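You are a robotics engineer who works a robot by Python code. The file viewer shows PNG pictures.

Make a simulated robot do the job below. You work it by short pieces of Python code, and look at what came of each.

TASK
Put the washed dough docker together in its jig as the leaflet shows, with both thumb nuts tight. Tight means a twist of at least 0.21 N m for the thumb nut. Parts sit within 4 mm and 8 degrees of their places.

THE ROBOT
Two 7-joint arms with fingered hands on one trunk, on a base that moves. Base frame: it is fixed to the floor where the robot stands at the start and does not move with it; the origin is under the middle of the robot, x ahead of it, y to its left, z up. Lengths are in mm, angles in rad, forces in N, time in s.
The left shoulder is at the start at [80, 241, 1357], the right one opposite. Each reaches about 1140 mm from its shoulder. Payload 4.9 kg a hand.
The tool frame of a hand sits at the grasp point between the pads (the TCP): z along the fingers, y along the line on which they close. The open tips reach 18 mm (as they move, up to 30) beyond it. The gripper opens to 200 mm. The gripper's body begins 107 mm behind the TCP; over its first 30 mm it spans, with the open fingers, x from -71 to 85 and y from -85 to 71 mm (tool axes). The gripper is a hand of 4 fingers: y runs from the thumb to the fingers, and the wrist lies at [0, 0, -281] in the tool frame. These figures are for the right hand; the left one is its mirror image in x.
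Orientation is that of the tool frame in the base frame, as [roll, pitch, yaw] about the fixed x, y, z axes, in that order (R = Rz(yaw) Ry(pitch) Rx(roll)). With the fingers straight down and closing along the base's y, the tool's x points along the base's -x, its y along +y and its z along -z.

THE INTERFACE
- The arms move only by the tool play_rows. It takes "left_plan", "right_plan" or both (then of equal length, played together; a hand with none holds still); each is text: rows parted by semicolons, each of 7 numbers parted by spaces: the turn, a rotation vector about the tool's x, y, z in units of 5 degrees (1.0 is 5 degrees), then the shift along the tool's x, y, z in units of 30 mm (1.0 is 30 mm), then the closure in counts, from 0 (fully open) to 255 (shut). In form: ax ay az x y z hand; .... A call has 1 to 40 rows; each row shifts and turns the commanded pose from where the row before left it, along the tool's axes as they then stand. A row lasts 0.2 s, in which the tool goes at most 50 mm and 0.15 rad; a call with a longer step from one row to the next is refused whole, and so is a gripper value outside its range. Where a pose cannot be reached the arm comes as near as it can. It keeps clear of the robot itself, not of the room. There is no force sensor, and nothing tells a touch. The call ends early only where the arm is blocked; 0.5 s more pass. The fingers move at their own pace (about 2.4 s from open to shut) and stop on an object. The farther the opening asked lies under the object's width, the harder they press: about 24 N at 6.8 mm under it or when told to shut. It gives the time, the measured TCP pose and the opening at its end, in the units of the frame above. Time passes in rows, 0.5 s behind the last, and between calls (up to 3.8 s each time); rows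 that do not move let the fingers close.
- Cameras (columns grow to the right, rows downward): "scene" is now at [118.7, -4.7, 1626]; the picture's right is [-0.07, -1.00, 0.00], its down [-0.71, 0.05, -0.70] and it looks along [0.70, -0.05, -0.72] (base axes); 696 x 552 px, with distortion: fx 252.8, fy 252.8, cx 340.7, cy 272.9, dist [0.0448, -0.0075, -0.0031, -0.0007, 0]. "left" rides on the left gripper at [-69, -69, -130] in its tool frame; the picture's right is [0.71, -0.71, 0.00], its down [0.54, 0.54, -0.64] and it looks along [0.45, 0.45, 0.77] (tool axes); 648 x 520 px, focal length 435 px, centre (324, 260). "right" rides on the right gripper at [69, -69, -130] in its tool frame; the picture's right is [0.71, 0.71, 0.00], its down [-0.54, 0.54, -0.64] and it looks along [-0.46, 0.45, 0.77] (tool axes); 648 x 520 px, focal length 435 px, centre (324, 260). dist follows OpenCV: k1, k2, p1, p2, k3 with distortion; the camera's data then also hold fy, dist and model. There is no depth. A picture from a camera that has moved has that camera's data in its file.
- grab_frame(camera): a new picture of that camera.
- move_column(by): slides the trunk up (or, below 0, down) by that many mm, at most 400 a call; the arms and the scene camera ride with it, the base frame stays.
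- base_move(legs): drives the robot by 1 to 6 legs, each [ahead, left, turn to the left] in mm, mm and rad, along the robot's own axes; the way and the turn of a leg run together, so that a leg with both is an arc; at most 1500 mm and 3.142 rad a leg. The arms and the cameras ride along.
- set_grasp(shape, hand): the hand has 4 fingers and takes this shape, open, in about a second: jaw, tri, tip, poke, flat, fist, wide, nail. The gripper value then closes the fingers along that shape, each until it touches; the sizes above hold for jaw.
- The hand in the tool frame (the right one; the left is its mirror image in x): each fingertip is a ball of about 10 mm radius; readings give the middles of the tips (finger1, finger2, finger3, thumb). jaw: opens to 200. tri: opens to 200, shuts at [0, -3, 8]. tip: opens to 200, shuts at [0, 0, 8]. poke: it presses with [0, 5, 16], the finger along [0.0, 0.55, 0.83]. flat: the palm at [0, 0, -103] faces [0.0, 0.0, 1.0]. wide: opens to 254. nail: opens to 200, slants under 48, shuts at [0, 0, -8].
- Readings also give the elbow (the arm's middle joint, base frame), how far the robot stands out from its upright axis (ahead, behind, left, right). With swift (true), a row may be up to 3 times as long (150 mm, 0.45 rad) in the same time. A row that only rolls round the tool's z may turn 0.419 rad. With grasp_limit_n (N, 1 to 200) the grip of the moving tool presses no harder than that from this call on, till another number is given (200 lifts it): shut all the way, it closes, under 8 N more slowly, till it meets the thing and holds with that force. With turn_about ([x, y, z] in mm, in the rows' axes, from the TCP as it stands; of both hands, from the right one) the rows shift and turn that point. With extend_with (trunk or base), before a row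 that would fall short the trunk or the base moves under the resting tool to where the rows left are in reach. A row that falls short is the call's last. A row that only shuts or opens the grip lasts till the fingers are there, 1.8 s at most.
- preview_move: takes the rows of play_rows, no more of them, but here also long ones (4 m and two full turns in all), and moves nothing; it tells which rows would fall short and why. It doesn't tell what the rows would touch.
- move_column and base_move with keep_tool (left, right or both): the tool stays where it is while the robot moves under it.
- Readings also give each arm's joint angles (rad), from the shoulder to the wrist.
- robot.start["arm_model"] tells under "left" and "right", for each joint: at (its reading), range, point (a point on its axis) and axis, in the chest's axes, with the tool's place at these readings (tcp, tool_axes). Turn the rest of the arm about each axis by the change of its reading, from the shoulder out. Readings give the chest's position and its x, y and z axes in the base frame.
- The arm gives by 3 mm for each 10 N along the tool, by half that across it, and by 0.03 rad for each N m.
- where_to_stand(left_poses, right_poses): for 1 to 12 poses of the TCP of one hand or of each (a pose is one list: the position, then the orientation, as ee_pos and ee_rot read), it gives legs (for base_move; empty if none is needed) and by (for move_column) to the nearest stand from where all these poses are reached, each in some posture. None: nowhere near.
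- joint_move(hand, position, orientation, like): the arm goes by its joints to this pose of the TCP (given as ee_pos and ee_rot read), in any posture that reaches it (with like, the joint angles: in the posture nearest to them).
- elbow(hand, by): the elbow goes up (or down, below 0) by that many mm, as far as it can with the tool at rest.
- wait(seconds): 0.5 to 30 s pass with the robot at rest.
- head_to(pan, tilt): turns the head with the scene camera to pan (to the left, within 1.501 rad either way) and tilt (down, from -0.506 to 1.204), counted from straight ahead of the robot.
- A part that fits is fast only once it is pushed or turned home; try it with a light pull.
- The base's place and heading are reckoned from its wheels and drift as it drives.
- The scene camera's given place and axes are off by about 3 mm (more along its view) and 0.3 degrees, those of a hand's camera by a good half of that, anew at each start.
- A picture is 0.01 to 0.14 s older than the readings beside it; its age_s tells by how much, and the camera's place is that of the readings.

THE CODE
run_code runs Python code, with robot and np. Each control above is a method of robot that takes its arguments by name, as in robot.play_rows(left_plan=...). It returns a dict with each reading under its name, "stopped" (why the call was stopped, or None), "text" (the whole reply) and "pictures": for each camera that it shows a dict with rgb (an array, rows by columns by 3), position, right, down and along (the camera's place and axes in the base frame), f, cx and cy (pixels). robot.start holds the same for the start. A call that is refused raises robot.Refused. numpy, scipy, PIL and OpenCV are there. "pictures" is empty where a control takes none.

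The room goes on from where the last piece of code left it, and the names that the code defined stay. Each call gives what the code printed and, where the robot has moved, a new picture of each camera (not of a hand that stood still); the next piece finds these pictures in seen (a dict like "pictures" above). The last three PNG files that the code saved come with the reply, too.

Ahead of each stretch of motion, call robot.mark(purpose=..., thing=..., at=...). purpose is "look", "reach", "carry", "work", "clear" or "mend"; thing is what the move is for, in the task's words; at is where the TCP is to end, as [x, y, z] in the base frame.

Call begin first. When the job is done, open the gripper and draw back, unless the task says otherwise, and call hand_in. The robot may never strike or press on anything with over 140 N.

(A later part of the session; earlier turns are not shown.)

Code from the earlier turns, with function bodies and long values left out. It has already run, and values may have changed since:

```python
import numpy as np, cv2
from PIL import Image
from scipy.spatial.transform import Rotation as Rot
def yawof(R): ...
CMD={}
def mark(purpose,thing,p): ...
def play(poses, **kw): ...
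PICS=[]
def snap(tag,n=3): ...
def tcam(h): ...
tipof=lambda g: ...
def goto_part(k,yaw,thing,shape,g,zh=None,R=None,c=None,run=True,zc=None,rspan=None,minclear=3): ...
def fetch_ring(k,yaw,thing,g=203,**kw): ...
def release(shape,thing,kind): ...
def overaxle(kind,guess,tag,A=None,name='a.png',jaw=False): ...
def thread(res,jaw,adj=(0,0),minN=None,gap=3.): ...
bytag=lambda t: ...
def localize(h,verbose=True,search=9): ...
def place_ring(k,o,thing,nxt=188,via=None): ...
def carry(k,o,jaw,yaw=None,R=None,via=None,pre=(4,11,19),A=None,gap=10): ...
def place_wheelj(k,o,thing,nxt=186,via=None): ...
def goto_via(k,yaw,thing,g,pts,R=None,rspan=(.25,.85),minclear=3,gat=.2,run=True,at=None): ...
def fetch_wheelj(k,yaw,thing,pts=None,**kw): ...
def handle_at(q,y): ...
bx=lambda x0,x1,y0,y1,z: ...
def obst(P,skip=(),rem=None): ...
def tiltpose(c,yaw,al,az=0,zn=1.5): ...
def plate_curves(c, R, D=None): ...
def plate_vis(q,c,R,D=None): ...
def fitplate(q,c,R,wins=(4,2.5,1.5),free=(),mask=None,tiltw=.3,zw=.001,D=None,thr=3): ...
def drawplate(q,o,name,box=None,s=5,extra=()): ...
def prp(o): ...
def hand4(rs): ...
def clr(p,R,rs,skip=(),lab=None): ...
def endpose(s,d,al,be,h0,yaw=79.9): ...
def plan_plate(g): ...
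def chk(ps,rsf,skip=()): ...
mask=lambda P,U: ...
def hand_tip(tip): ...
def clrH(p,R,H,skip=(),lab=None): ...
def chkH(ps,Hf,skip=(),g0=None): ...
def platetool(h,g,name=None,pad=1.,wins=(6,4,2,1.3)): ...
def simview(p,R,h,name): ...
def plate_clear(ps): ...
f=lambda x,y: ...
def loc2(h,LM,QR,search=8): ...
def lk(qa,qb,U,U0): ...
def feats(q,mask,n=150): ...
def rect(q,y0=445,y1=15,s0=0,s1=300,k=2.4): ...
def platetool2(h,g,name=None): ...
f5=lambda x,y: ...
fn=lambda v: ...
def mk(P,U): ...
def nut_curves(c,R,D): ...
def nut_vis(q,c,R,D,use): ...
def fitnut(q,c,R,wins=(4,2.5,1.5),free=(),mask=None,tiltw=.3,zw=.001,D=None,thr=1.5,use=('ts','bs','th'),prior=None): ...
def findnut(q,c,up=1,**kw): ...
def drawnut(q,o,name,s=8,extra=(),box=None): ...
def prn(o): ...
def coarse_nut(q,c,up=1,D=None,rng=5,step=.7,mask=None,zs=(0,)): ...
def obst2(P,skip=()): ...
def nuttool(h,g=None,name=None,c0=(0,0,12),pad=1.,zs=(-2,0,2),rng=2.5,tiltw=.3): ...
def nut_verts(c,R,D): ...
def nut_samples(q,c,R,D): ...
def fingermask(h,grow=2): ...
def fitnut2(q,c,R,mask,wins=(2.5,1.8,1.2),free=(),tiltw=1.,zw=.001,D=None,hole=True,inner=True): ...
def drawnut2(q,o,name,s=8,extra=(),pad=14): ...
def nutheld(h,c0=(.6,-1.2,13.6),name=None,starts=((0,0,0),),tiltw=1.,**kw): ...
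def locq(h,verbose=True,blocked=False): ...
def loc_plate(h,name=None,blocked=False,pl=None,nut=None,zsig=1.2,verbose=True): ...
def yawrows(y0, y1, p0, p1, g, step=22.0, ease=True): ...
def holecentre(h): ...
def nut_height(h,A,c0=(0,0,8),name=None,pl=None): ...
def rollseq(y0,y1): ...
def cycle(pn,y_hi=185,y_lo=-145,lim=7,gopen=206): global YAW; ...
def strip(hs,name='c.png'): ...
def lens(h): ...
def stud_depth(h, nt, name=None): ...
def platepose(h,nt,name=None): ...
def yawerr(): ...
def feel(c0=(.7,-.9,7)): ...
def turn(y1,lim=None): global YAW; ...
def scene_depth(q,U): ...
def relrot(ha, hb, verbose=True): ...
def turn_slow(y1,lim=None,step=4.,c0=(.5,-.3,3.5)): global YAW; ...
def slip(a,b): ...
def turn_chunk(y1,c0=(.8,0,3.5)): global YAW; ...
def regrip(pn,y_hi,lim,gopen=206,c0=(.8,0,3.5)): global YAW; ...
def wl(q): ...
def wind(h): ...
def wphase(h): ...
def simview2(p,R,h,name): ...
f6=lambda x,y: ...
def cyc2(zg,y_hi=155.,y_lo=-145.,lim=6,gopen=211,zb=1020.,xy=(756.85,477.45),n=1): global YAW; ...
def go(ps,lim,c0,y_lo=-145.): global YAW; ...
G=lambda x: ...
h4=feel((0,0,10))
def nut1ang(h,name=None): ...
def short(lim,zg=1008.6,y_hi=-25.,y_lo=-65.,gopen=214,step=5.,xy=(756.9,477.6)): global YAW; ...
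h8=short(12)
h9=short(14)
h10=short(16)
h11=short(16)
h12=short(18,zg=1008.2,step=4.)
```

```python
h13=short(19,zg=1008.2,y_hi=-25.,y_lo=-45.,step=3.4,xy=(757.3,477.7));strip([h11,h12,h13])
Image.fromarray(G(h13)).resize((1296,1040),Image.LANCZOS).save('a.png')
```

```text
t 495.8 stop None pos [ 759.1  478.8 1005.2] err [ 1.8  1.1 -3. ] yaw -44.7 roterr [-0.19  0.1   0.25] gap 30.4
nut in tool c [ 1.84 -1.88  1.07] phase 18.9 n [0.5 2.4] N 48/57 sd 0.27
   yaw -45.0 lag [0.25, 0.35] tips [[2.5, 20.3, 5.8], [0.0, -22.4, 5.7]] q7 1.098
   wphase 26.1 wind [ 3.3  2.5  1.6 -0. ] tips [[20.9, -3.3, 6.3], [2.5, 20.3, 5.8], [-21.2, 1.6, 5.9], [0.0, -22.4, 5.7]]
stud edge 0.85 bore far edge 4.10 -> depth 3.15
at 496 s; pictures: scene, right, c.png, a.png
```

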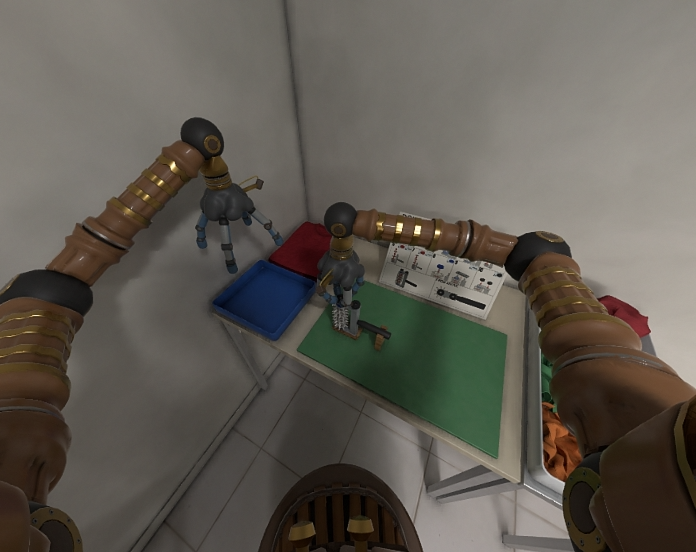

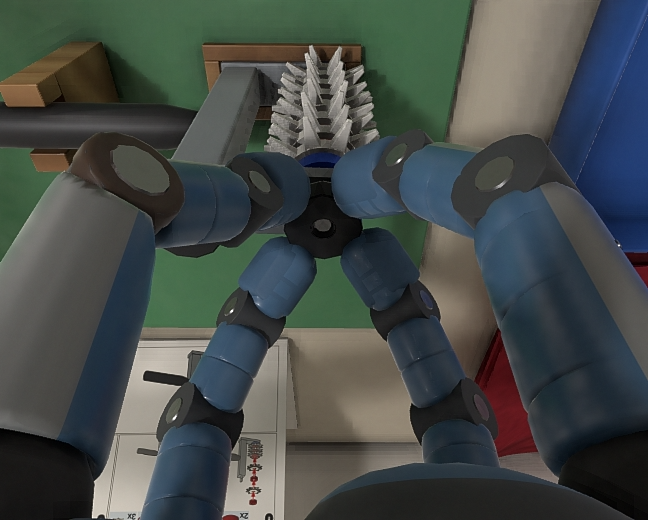

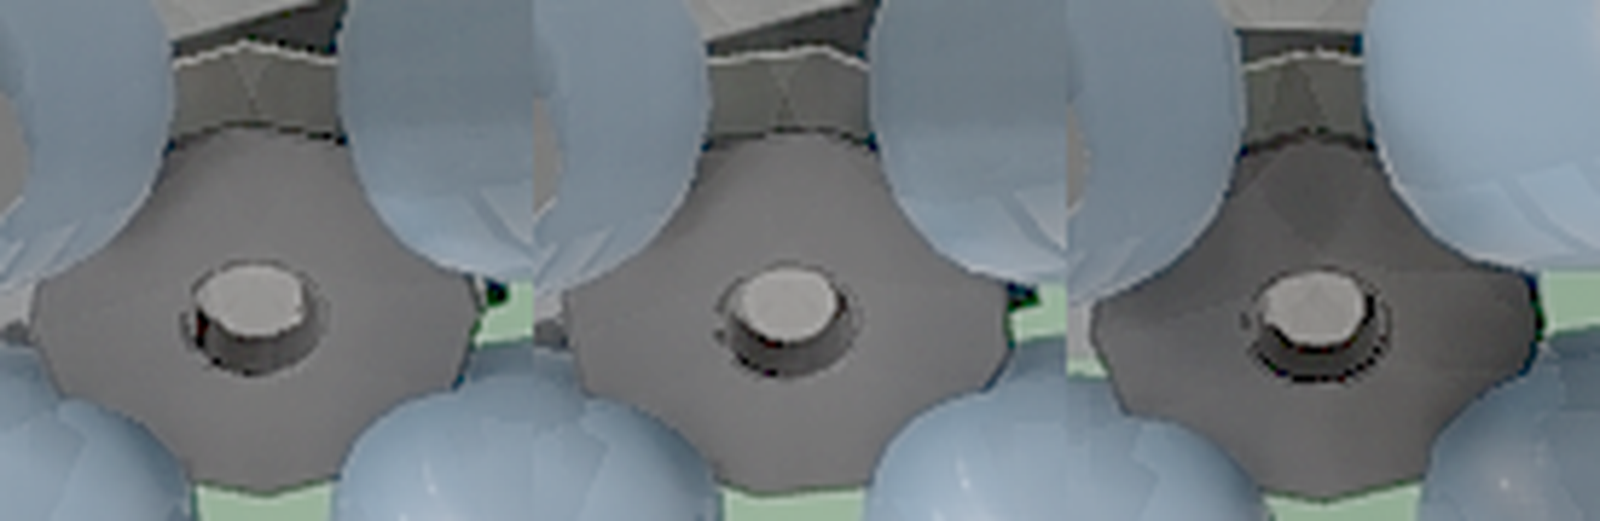

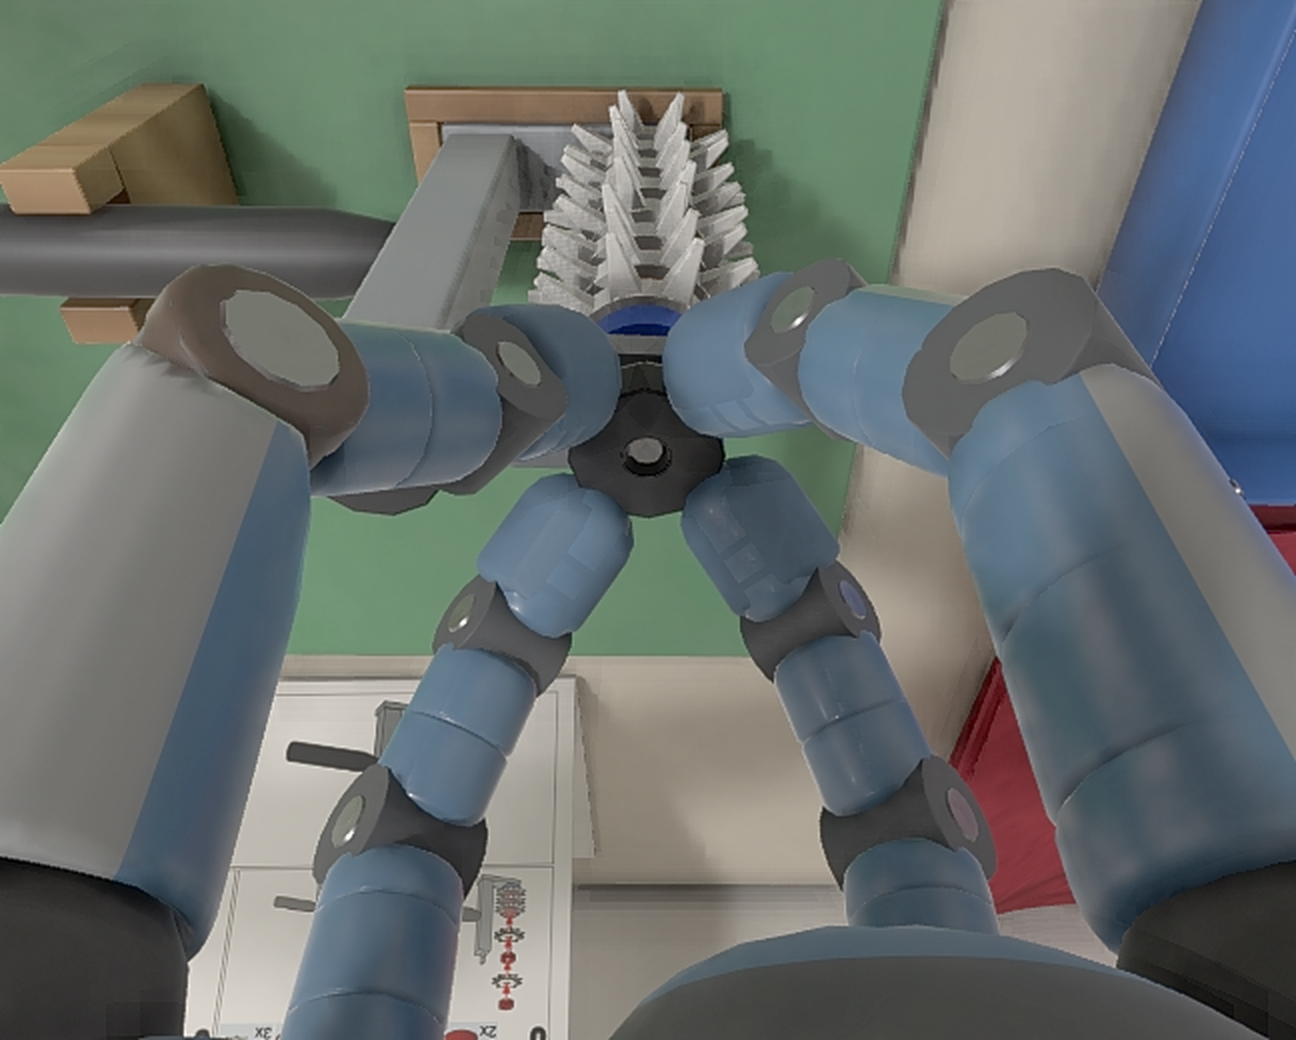

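```python
h14=turn_slow(-55.,step=3.4,c0=(0,0,5));print('wphase',wphase(h14),'wind',wind(h14),h14['tips'].tolist());strip([h12,h13,h14])
```

```text
t 496.9 stop None pos [ 759.   478.7 1005.2] err [ 1.7  1.  -3. ] yaw -54.7 roterr [-0.12 -0.13  0.34] gap 30.8
nut in tool c [ 1.08 -1.9   1.93] phase 15.2 n [-1.8 -0.3] N 44/57 sd 0.19
   yaw -55.0 lag [0.34, 0.3] tips [[0.1, 20.0, 5.9], [0.0, -22.4, 5.7]] q7 1.269
wphase 19.8 wind [-0.   0.1 -1.3 -0. ] [[19.7, 0.0, 5.7], [0.1, 20.0, 5.9], [-20.9, -1.3, 7.0], [0.0, -22.4, 5.7]]
at 497 s; pictures: scene, right, c.png
```

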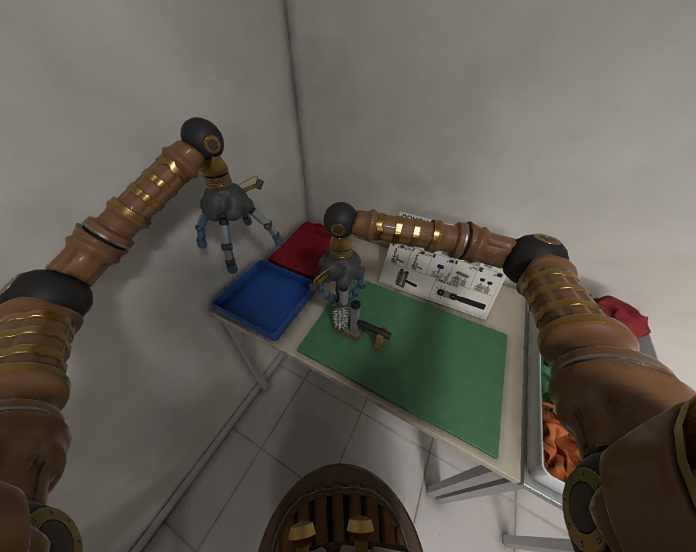

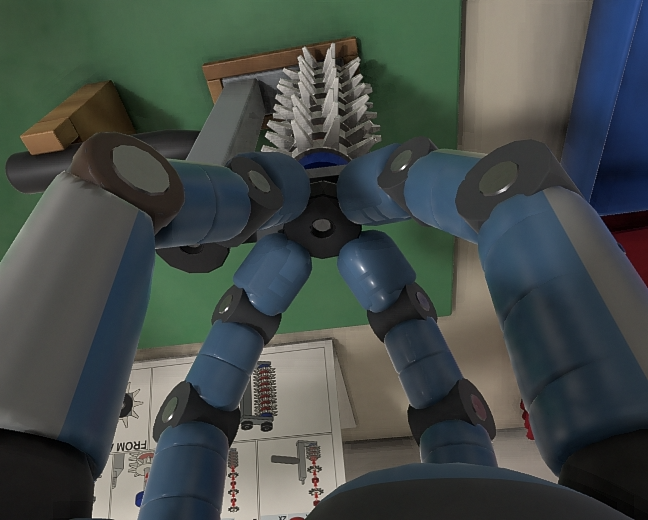

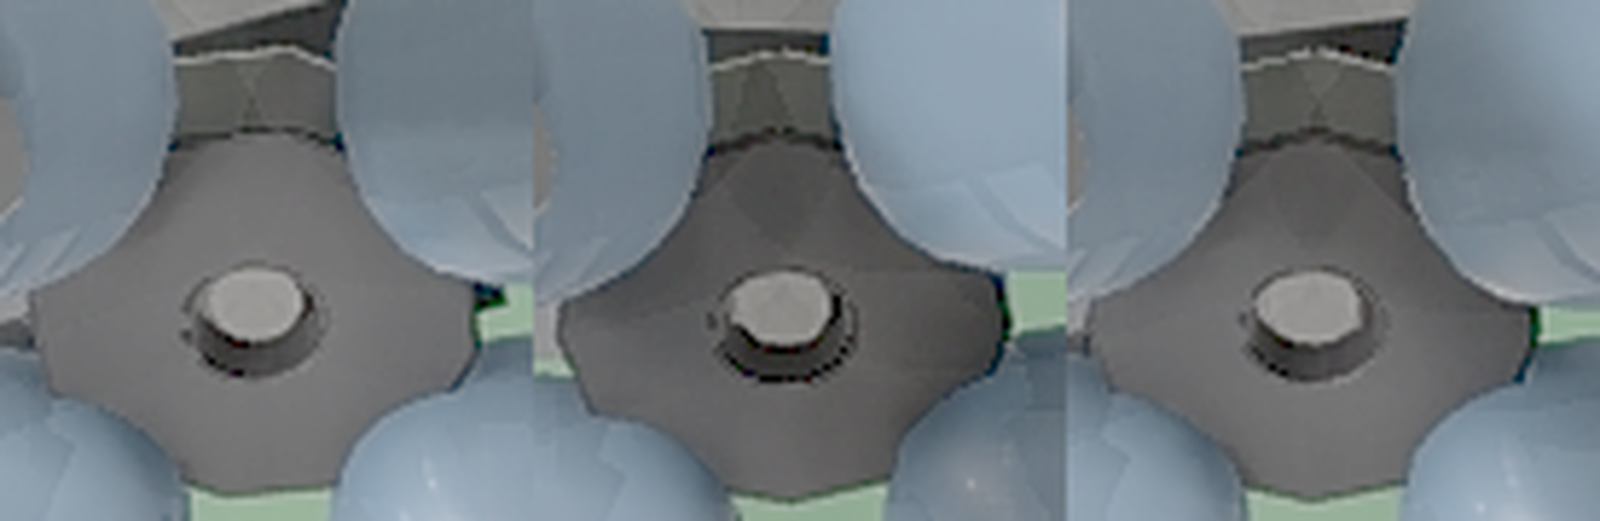

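```python
h15=turn_slow(-65.,step=3.4,c0=(0,0,5));print('wphase',wphase(h15),'wind',wind(h15),h15['tips'].tolist());strip([h13,h14,h15])
for x in(h8,h9,h10,h11,h12):relrot(x,h15)
```

```text
t 498.1 stop None pos [ 758.8  479.  1004. ] err [ 1.5  1.3 -4.2] yaw -64.6 roterr [-0.14 -0.23  0.37] gap 30.9
nut in tool c [-0.95  0.09  5.83] phase 16.2 n [ 0.6 -0.8] N 49/57 sd 0.22
   yaw -65.0 lag [0.37, 0.31] tips [[0.6, 19.4, 5.3], [0.0, -22.4, 5.7]] q7 1.443
wphase 8.8 wind [-0.   0.6 -1.3 -0. ] [[19.7, 0.0, 5.7], [0.6, 19.4, 5.3], [-20.9, -1.3, 7.0], [0.0, -22.4, 5.7]]
   rel rot [0.19 0.16 0.11] TCP shift [ 1.25  0.37 -1.31] n 93 med 0.10
   rel rot [-0.16  0.47  0.59] TCP shift [ 1.57  0.87 -1.85] n 101 med 0.14
   rel rot [0.05 0.09 0.45] TCP shift [ 1.59  0.29 -0.93] n 101 med 0.25
   rel rot [0.02 0.13 0.36] TCP shift [ 1.27  0.77 -1.03] n 91 med 0.13
   rel rot [ 0.16  0.23 -0.24] TCP shift [-0.52 -0.19 -0.42] n 90 med 0.14
at 498 s; pictures: scene, right, c.png
```

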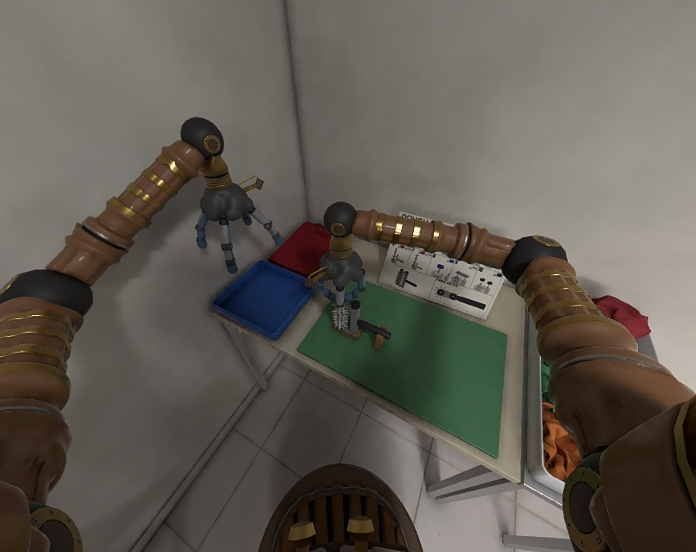

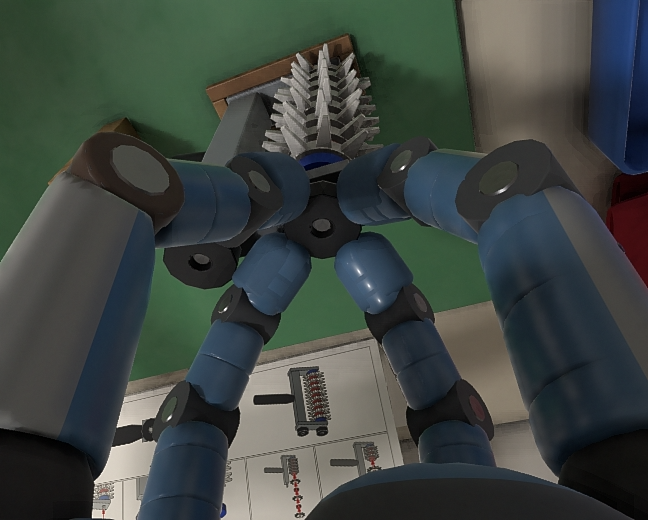

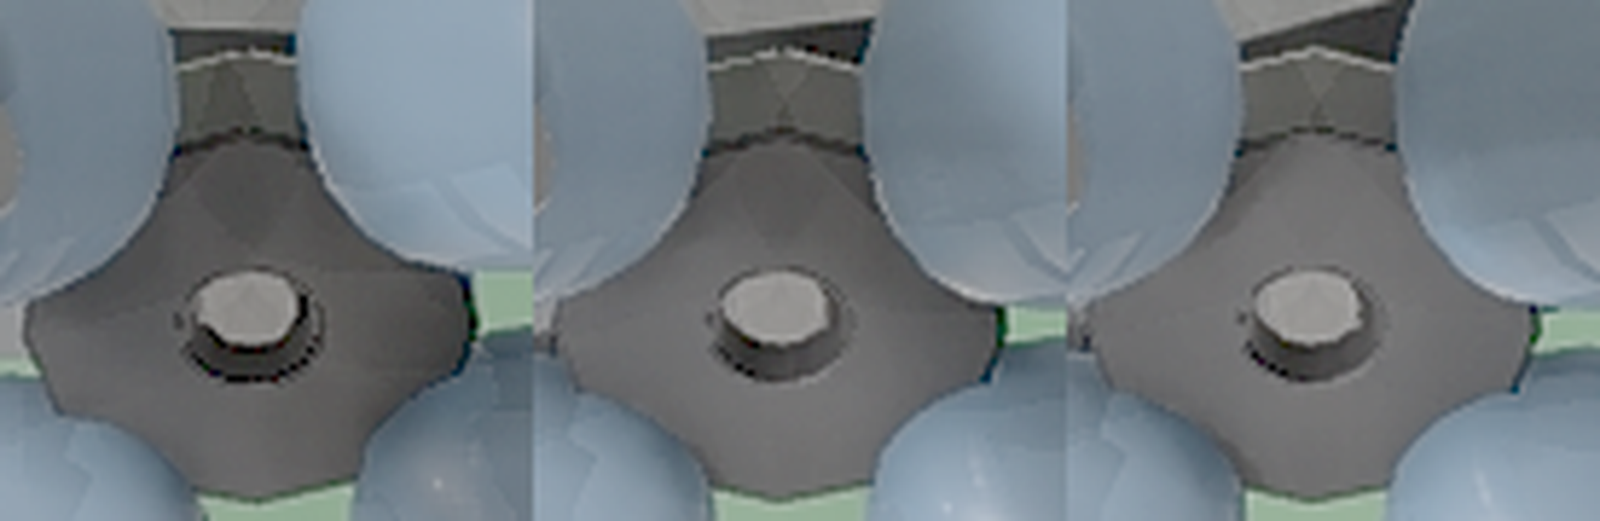

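```python
h16=short(19,zg=1008.0,y_hi=-25.,y_lo=-50.,step=3.2,xy=(757.5,477.8));strip([h14,h15,h16])
```

```text
t 502.2 stop None pos [ 758.9  478.7 1006. ] err [ 1.4  0.9 -2. ] yaw -49.4 roterr [-0.32 -0.15  0.61] gap 30.4
nut in tool c [ 1.16 -1.34  4.  ] phase 16.6 n [ 1.2 -0.6] N 42/56 sd 0.19
   yaw -50.0 lag [0.61, 0.64] tips [[0.6, 19.4, 5.9], [0.0, -20.6, 5.3]] q7 1.183
   wphase 23.4 wind [ 1.   0.6 -0.3 -0. ] tips [[21.6, -1.0, 6.5], [0.6, 19.4, 5.9], [-19.4, -0.3, 4.1], [0.0, -20.6, 5.3]]
stud edge 1.40 bore far edge 4.50 -> depth 2.41
at 502 s; pictures: scene, right, c.png
```

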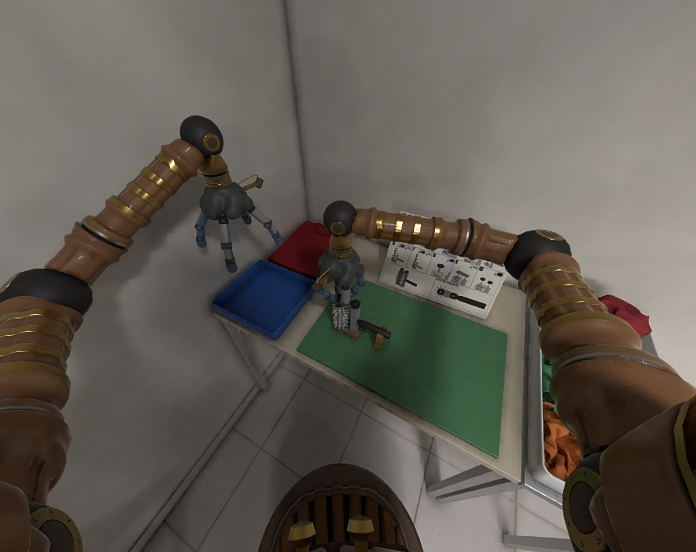

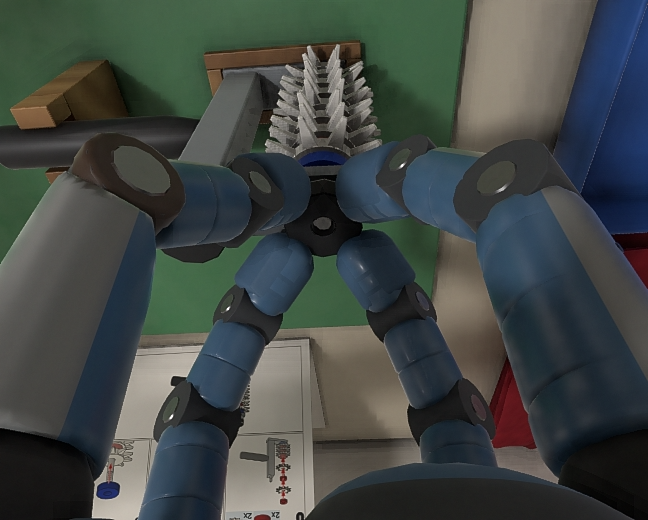

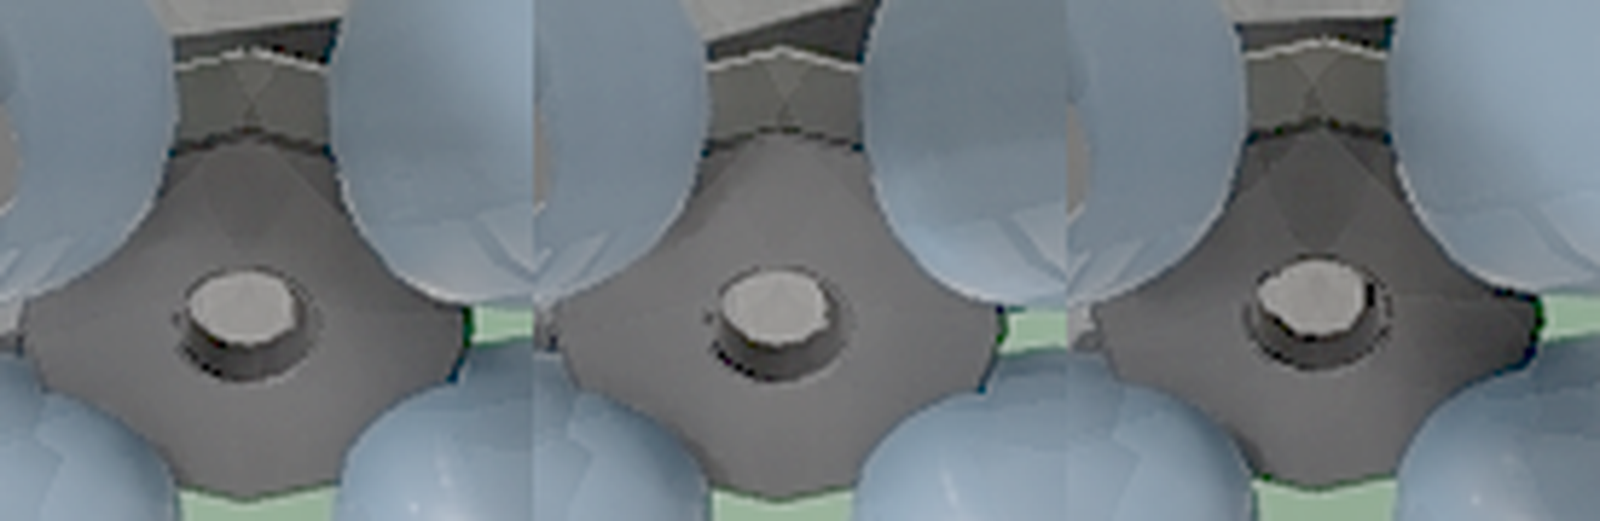

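```python
h17=turn_slow(-56.,step=3.,c0=(0,0,5));print('wphase',wphase(h17),'wind',wind(h17),h17['tips'].tolist());strip([h15,h16,h17])
```

```text
t 502.9 stop None pos [ 759.5  479.2 1006.8] err [ 2.   1.4 -1.2] yaw -55.6 roterr [-0.16  0.14  0.42] gap 30.4
nut in tool c [-0.44 -0.19  6.16] phase 17.3 n [-0.8 -0.3] N 42/57 sd 0.20
   yaw -56.0 lag [0.42, 0.46] tips [[0.6, 19.4, 5.9], [0.0, -20.6, 5.3]] q7 1.285
wphase 16.7 wind [ 0.4  0.6 -1.3 -0. ] [[20.7, -0.4, 6.1], [0.6, 19.4, 5.9], [-20.2, -1.3, 4.9], [0.0, -20.6, 5.3]]
at 503 s; pictures: scene, right, c.png
```

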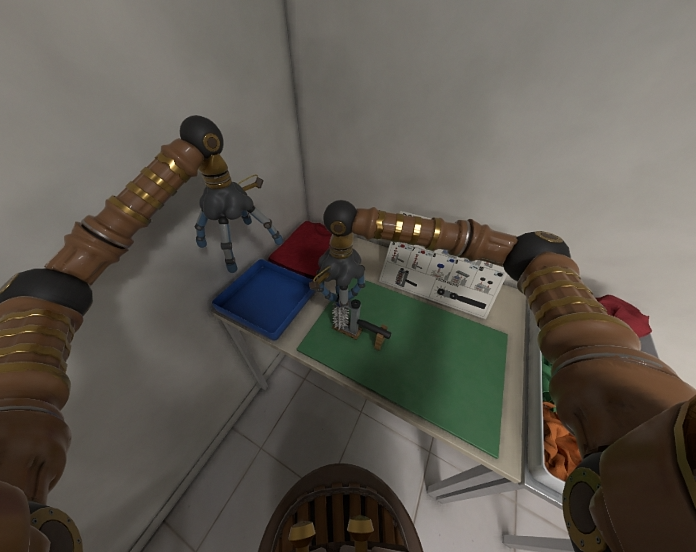

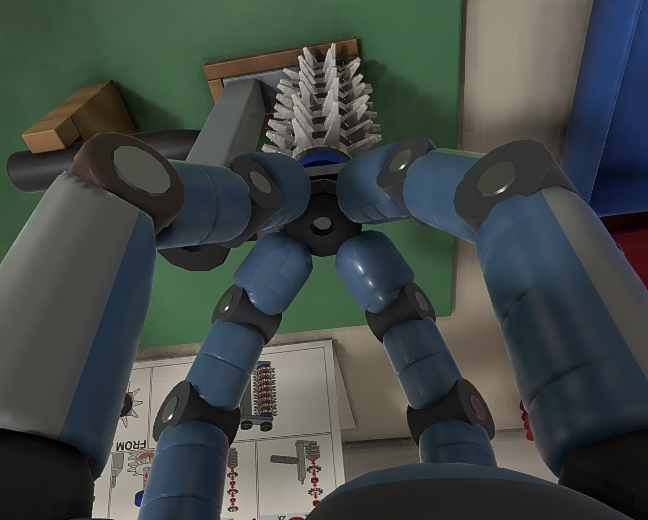

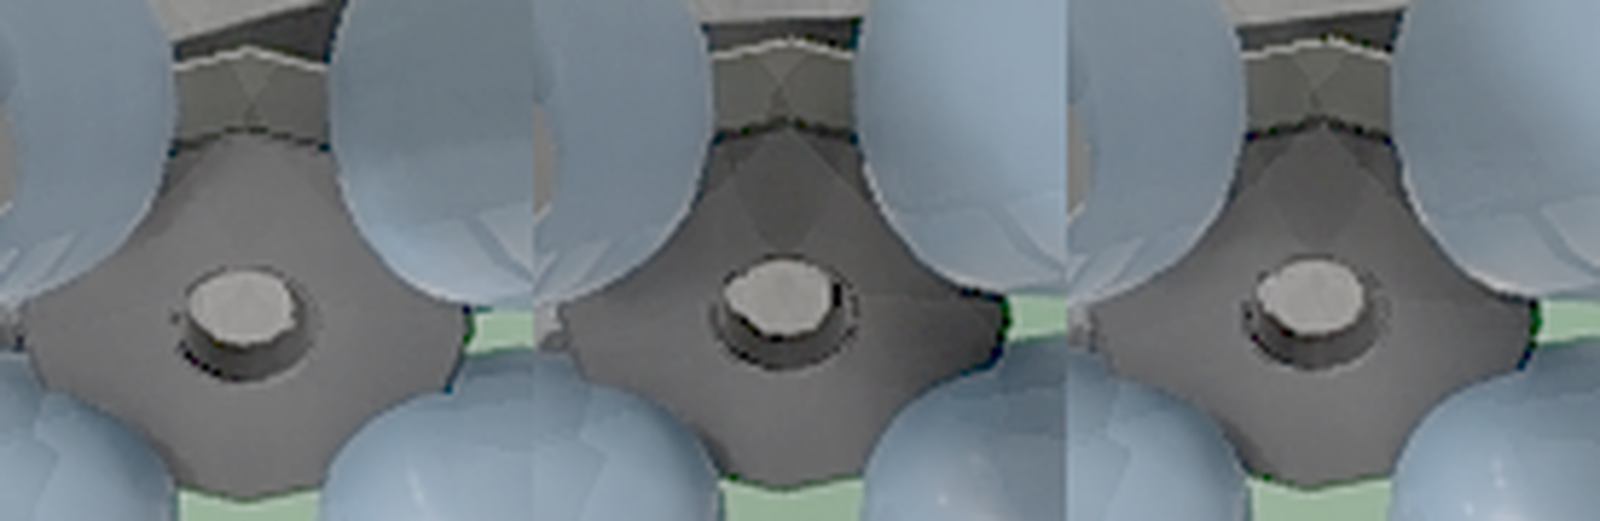

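```python
F=[p for p in PICS if 'nt' in p and p.get('cmd') is not None]
for i,p in enumerate(F):
    print(i,p['cmd'][0].round(1),'yaw %.0f'%np.degrees(yawof(p['cmd'][1])),'wph',wphase(p),'lag %.2f'%np.degrees(Rot.from_matrix(p['m'][1]@p['cmd'][1].T).as_rotvec()[2]),end=' ')
    try:stud_depth(p,p['nt'])
    except Exception as e:print(e)
N1=[p for p in F if abs(p['cmd'][0][1]-426.5)<1]
strip(N1[-4:]+[h15,h17])
```

```text
0 [ 756.9  426.5 1012. ] yaw -175 wph 11.6 lag -0.61 stud edge 0.10 bore far edge 4.35 -> depth 4.30
1 [ 756.9  426.5 1012. ] yaw 125 wph 1.7 lag -0.32 stud edge 0.15 bore far edge 4.40 -> depth 4.30
2 [ 756.9  426.5 1008.2] yaw 125 wph 2.5 lag 0.09 stud edge 0.35 bore far edge 4.55 -> depth 3.81
3 [ 756.9  426.5 1008.2] yaw 109 wph 15.1 lag 0.22 stud edge -0.00 bore far edge 4.25 -> depth 4.29
4 [ 756.9  426.5 1008.2] yaw 79 wph 13.7 lag -0.27 stud edge 0.15 bore far edge 4.35 -> depth 4.08
5 [ 756.9  426.5 1008.2] yaw 49 wph 16.6 lag -0.06 stud edge 0.05 bore far edge 4.40 -> depth 4.24
6 [ 756.9  426.5 1008.2] yaw 4 wph 29.1 lag -0.28 stud edge 0.45 bore far edge 4.25 -> depth 3.68
7 [ 756.9  426.5 1008.2] yaw -41 wph 15.0 lag -0.02 stud edge 0.55 bore far edge 4.40 -> depth 3.54
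8 [ 756.9  426.5 1008.2] yaw -86 wph 1.1 lag -0.23 stud edge 0.75 bore far edge 4.20 -> depth 3.27
9 [ 756.9  426.5 1008.2] yaw -131 wph 16.0 lag -0.09 stud edge 0.65 bore far edge 4.40 -> depth 3.40
10 [ 756.9  426.5 1008.8] yaw -175 wph 15.1 lag -0.33 stud edge 1.00 bore far edge 5.20 -> depth 2.96
11 [ 756.9  426.5 1008.8] yaw 135 wph 3.1 lag 0.17 stud edge 0.60 bore far edge 4.60 -> depth 3.54
12 [ 756.9  426.5 1008.8] yaw 115 wph 16.5 lag 0.06 stud edge 0.95 bore far edge 4.55 -> depth 3.06
13 [ 756.9  426.5 1008.8] yaw 90 wph 2.4 lag -0.21 stud edge 3.90 bore far edge 4.55 -> depth -1.01
14 [ 756.9  426.5 1008.8] yaw 90 wph 5.8 lag -0.32 stud edge 0.75 bore far edge 4.05 -> depth 3.35
15 [ 756.9  426.5 1008.2] yaw 141 wph 4.3 lag 0.24 stud edge 1.15 bore far edge 4.60 -> depth 2.73
16 [ 756.9  426.5 1008.2] yaw 141 wph 3.6 lag 0.13 stud edge 0.95 bore far edge 4.35 -> depth 2.99
17 [ 756.9  426.5 1008.2] yaw 129 wph 5.0 lag 0.21 stud edge 0.65 bore far edge 4.80 -> depth 3.40
18 [ 756.9  426.5 1008.2] yaw 117 wph 4.9 lag 0.64 stud edge 0.85 bore far edge 4.55 -> depth 3.16
19 [ 756.9  426.5 1008.2] yaw 111 wph 29.3 lag 0.57 stud edge -3.75 bore far edge -0.70 -> depth 9.93
20 [ 756.9  426.5 1008.2] yaw 111 wph 4.1 lag -0.18 stud edge 0.60 bore far edge 4.45 -> depth 3.49
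21 [ 756.9  477.4 1015.6] yaw 135 wph 19.8 lag -0.23 stud edge -2.55 bore far edge 4.30 -> depth 8.07
22 [ 756.8  477.4 1014.4] yaw -145 wph 14.3 lag -0.02 stud edge -2.65 bore far edge 4.65 -> depth 8.24
23 [ 756.8  477.4 1014. ] yaw -145 wph 18.4 lag 0.10 stud edge -1.60 bore far edge 4.55 -> depth 6.72
24 [ 756.8  477.4 1014. ] yaw -145 wph 24.1 lag -0.36 stud edge -2.80 bore far edge 1.20 -> depth 11.49
25 [ 756.8  477.4 1014. ] yaw 150 wph 15.7 lag 0.30 stud edge -0.10 bore far edge 4.70 -> depth 4.62
26 [ 756.8  477.5 1012.4] yaw 130 wph 29.4 lag 0.13 stud edge -0.65 bore far edge 4.10 -> depth 5.35
27 [ 756.8  477.5 1012.4] yaw -145 wph 4.0 lag -0.42 stud edge -0.15 bore far edge 4.60 -> depth 4.72
28 [ 756.8  477.4 1011.8] yaw -45 wph 14.5 lag -0.49 stud edge 0.60 bore far edge 4.35 -> depth 3.64
29 [ 756.9  477.6 1008.6] yaw -65 wph 12.0 lag -0.03 stud edge 0.55 bore far edge 4.30 -> depth 3.57
30 [ 756.9  477.6 1008.6] yaw -65 wph 1.4 lag -0.03 stud edge 0.85 bore far edge 4.40 -> depth 3.16
31 [ 756.9  477.6 1008.6] yaw -65 wph 20.3 lag 0.03 stud edge 0.75 bore far edge 4.35 -> depth 3.30
32 [ 756.9  477.6 1008.6] yaw -65 wph 11.6 lag 0.14 stud edge 1.00 bore far edge 4.40 -> depth 2.96
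33 [ 756.9  477.6 1008.2] yaw -65 wph 2.4 lag 0.26 stud edge 1.10 bore far edge 4.40 -> depth 2.81
34 [ 757.3  477.7 1008.2] yaw -45 wph 26.1 lag 0.25 stud edge 0.85 bore far edge 4.10 -> depth 3.15
35 [ 757.3  477.7 1008.2] yaw -55 wph 19.8 lag 0.34 stud edge 0.95 bore far edge 4.20 -> depth 3.01
36 [ 757.3  477.7 1008.2] yaw -65 wph 8.8 lag 0.37 stud edge 1.00 bore far edge 4.35 -> depth 2.94
37 [ 757.5  477.8 1008. ] yaw -50 wph 23.4 lag 0.61 stud edge 1.40 bore far edge 4.50 -> depth 2.41
38 [ 757.5  477.8 1008. ] yaw -56 wph 16.7 lag 0.42 stud edge 0.90 bore far edge 4.15 -> depth 3.11
at 503 s; pictures: c.png
```

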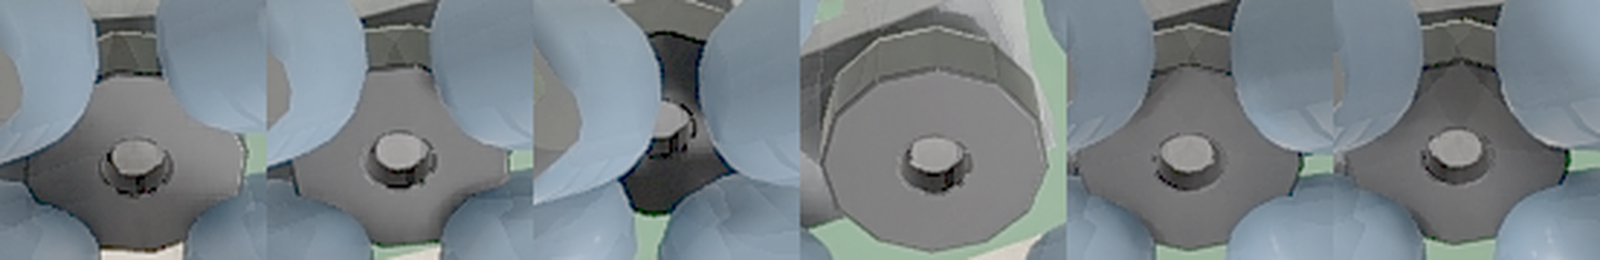

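```python
h18=turn_slow(-65.,step=3.,c0=(0,0,5));print('wphase',wphase(h18),'wind',wind(h18),h18['tips'].tolist());strip([h16,h17,h18])
for x in(h8,h9,h10,h11,h12,h15):relrot(x,h18)
```

```text
t 503.7 stop None pos [ 759.4  479.1 1006.9] err [ 1.9  1.3 -1.1] yaw -64.5 roterr [-0.07 -0.26  0.54] gap 30.8
nut in tool c [-0.71  0.12  6.92] phase 17.3 n [-0.4 -0.6] N 46/56 sd 0.22
   yaw -65.0 lag [0.54, 0.51] tips [[-0.3, 19.9, 6.1], [0.0, -20.6, 5.3]] q7 1.443
wphase 7.7 wind [ 0.4 -0.3 -1.2 -0. ] [[20.2, -0.4, 6.4], [-0.3, 19.9, 6.1], [-20.7, -1.2, 4.7], [0.0, -20.6, 5.3]]
   rel rot [ 0.14 -0.27  0.67] TCP shift [ 1.8   1.34 -0.09] n 81 med 0.19
   rel rot [-0.17  0.03  1.22] TCP shift [ 1.92  1.49 -0.78] n 68 med 0.13
   rel rot [-0.02 -0.36  0.99] TCP shift [ 2.11  1.53 -0.06] n 72 med 0.13
   rel rot [ 0.05 -0.29  0.95] TCP shift [ 1.98  1.53 -0.01] n 72 med 0.13
   rel rot [ 0.11 -0.18  0.36] TCP shift [0.31 0.73 0.49] n 81 med 0.12
   rel rot [-0.12 -0.41  0.59] TCP shift [0.48 1.25 1.03] n 82 med 0.18
at 504 s; pictures: scene, right, c.png
```

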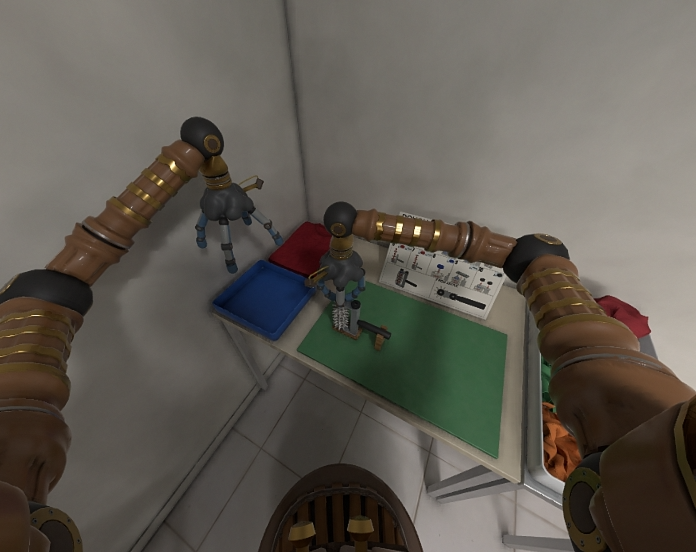

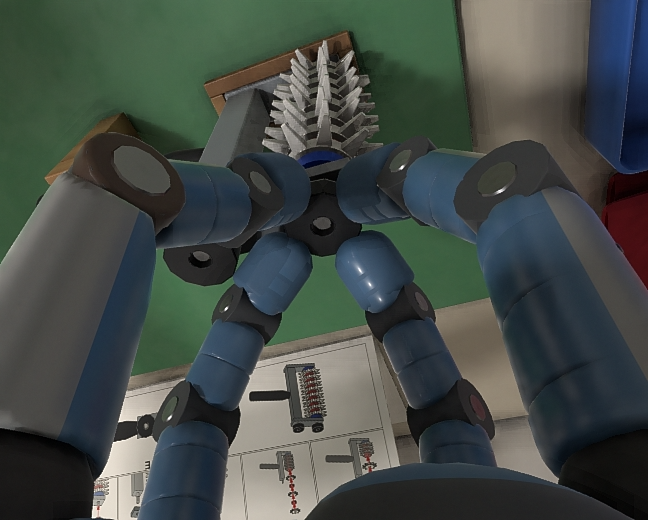

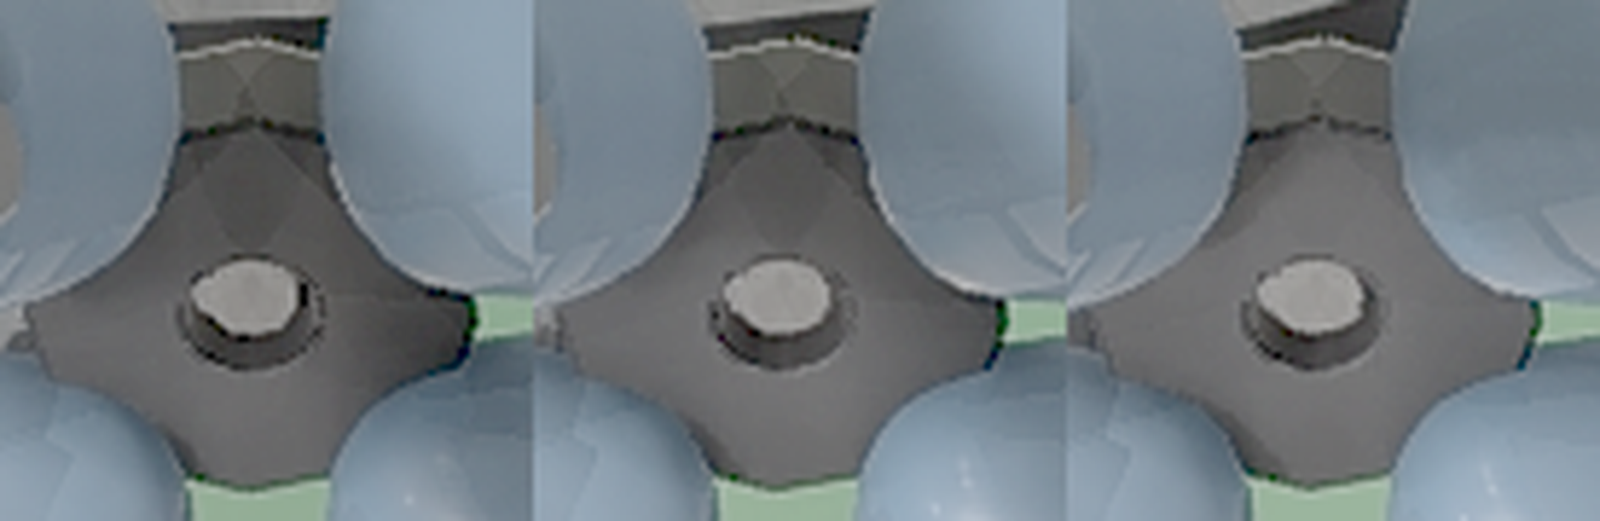

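```python
mark('clear','second thumb nut',CMD['p'])
r=play([(CMD['p'].copy(),CMD['R'],213)])
h19=feel((0,0,5));print('wphase',wphase(h19));relrot(h18,h19);stud_depth(h19,h19['nt'])
n1=nut1ang(h19,'b.png')
for n_ in(n1,h19['nt']):
    # position on the level of the nuts' tops
    qt=tcam(h19);d=n_['c']-qt['position'];zt=h19['m'][0][2]-1001.5;c=qt['position']+d*(zt-qt['position'][2])/d[2]
    print(c.round(2),(CMD['p']+CMD['R']@c).round(2))
Image.fromarray(G(h19)).resize((1296,1040),Image.LANCZOS).save('a.png')
```

```text
t 505.2 stop None pos [ 758.2  477.9 1005.9] err [ 0.7  0.1 -2.1] yaw -64.9 roterr [-0.12 -0.16  0.14] gap 32.7
nut in tool c [-0.44  0.36  6.39] phase 15.4 n [ 0.7 -0.8] N 68/77 sd 0.24
   yaw -65.0 lag [0.14, 0.22] tips [[1.5, 22.6, 6.2], [0.3, -22.2, 5.7]] q7 1.449
wphase 9.6
   rel rot [ 0.17  0.09 -0.88] TCP shift [-0.84 -1.13 -0.11] n 71 med 0.12
stud edge 1.05 bore far edge 4.45 -> depth 2.89
nut in tool c [-44.89 -23.92   2.41] phase 18.3 n [-1.7 -0.8] N 70/75 sd 0.18
nut1 world angle 6.7
[-46.6  -23.24   4.4 ] [ 756.13  425.74 1003.6 ]
[ 0.58 -0.66  4.4 ] [ 756.66  478.05 1003.6 ]
at 505 s; pictures: scene, b.png, a.png
```

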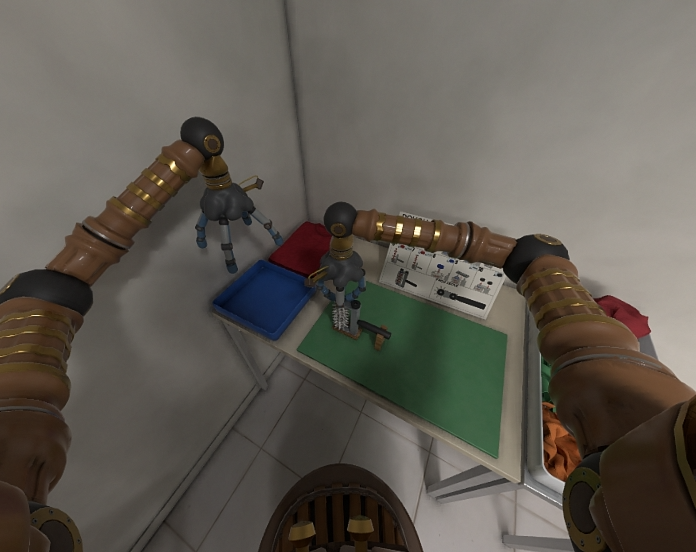

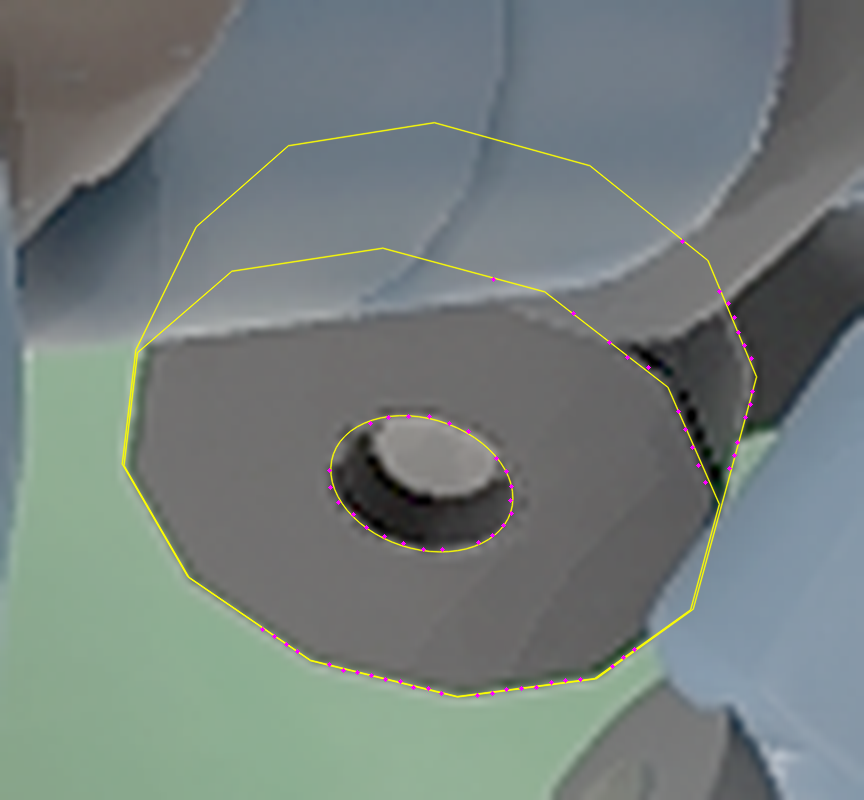

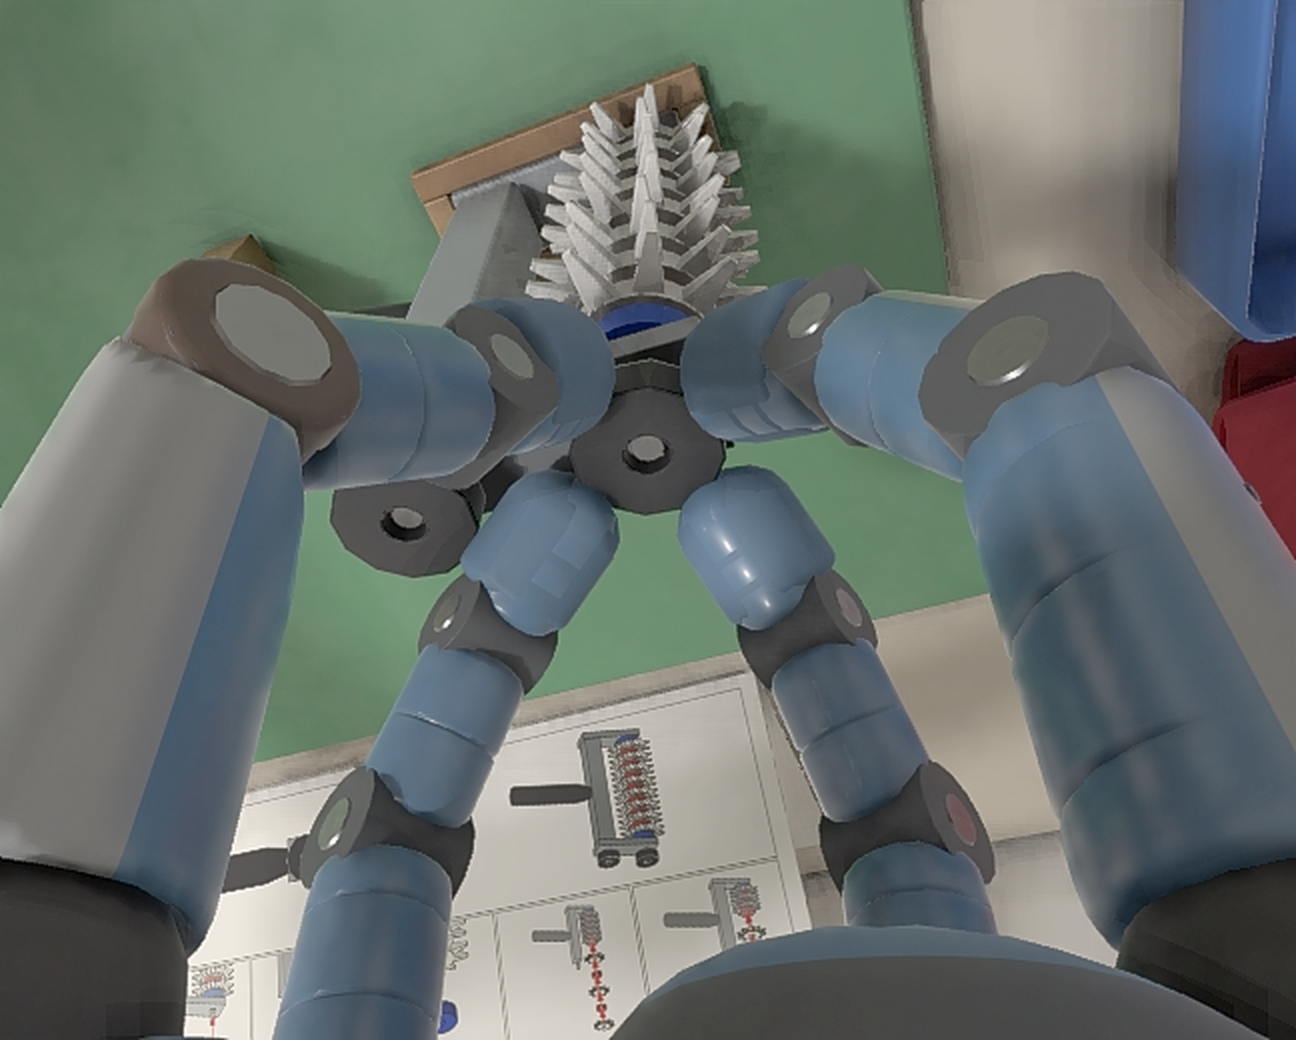

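```python
h20=snap('open',6);relrot(h19,h20);strip([h18,h19,h20,h4])
```

```text
rel rot [-0. -0. -0.] TCP shift [-0.02  0.01 -0.  ] n 130 med 0.01
at 505 s; pictures: c.png
```

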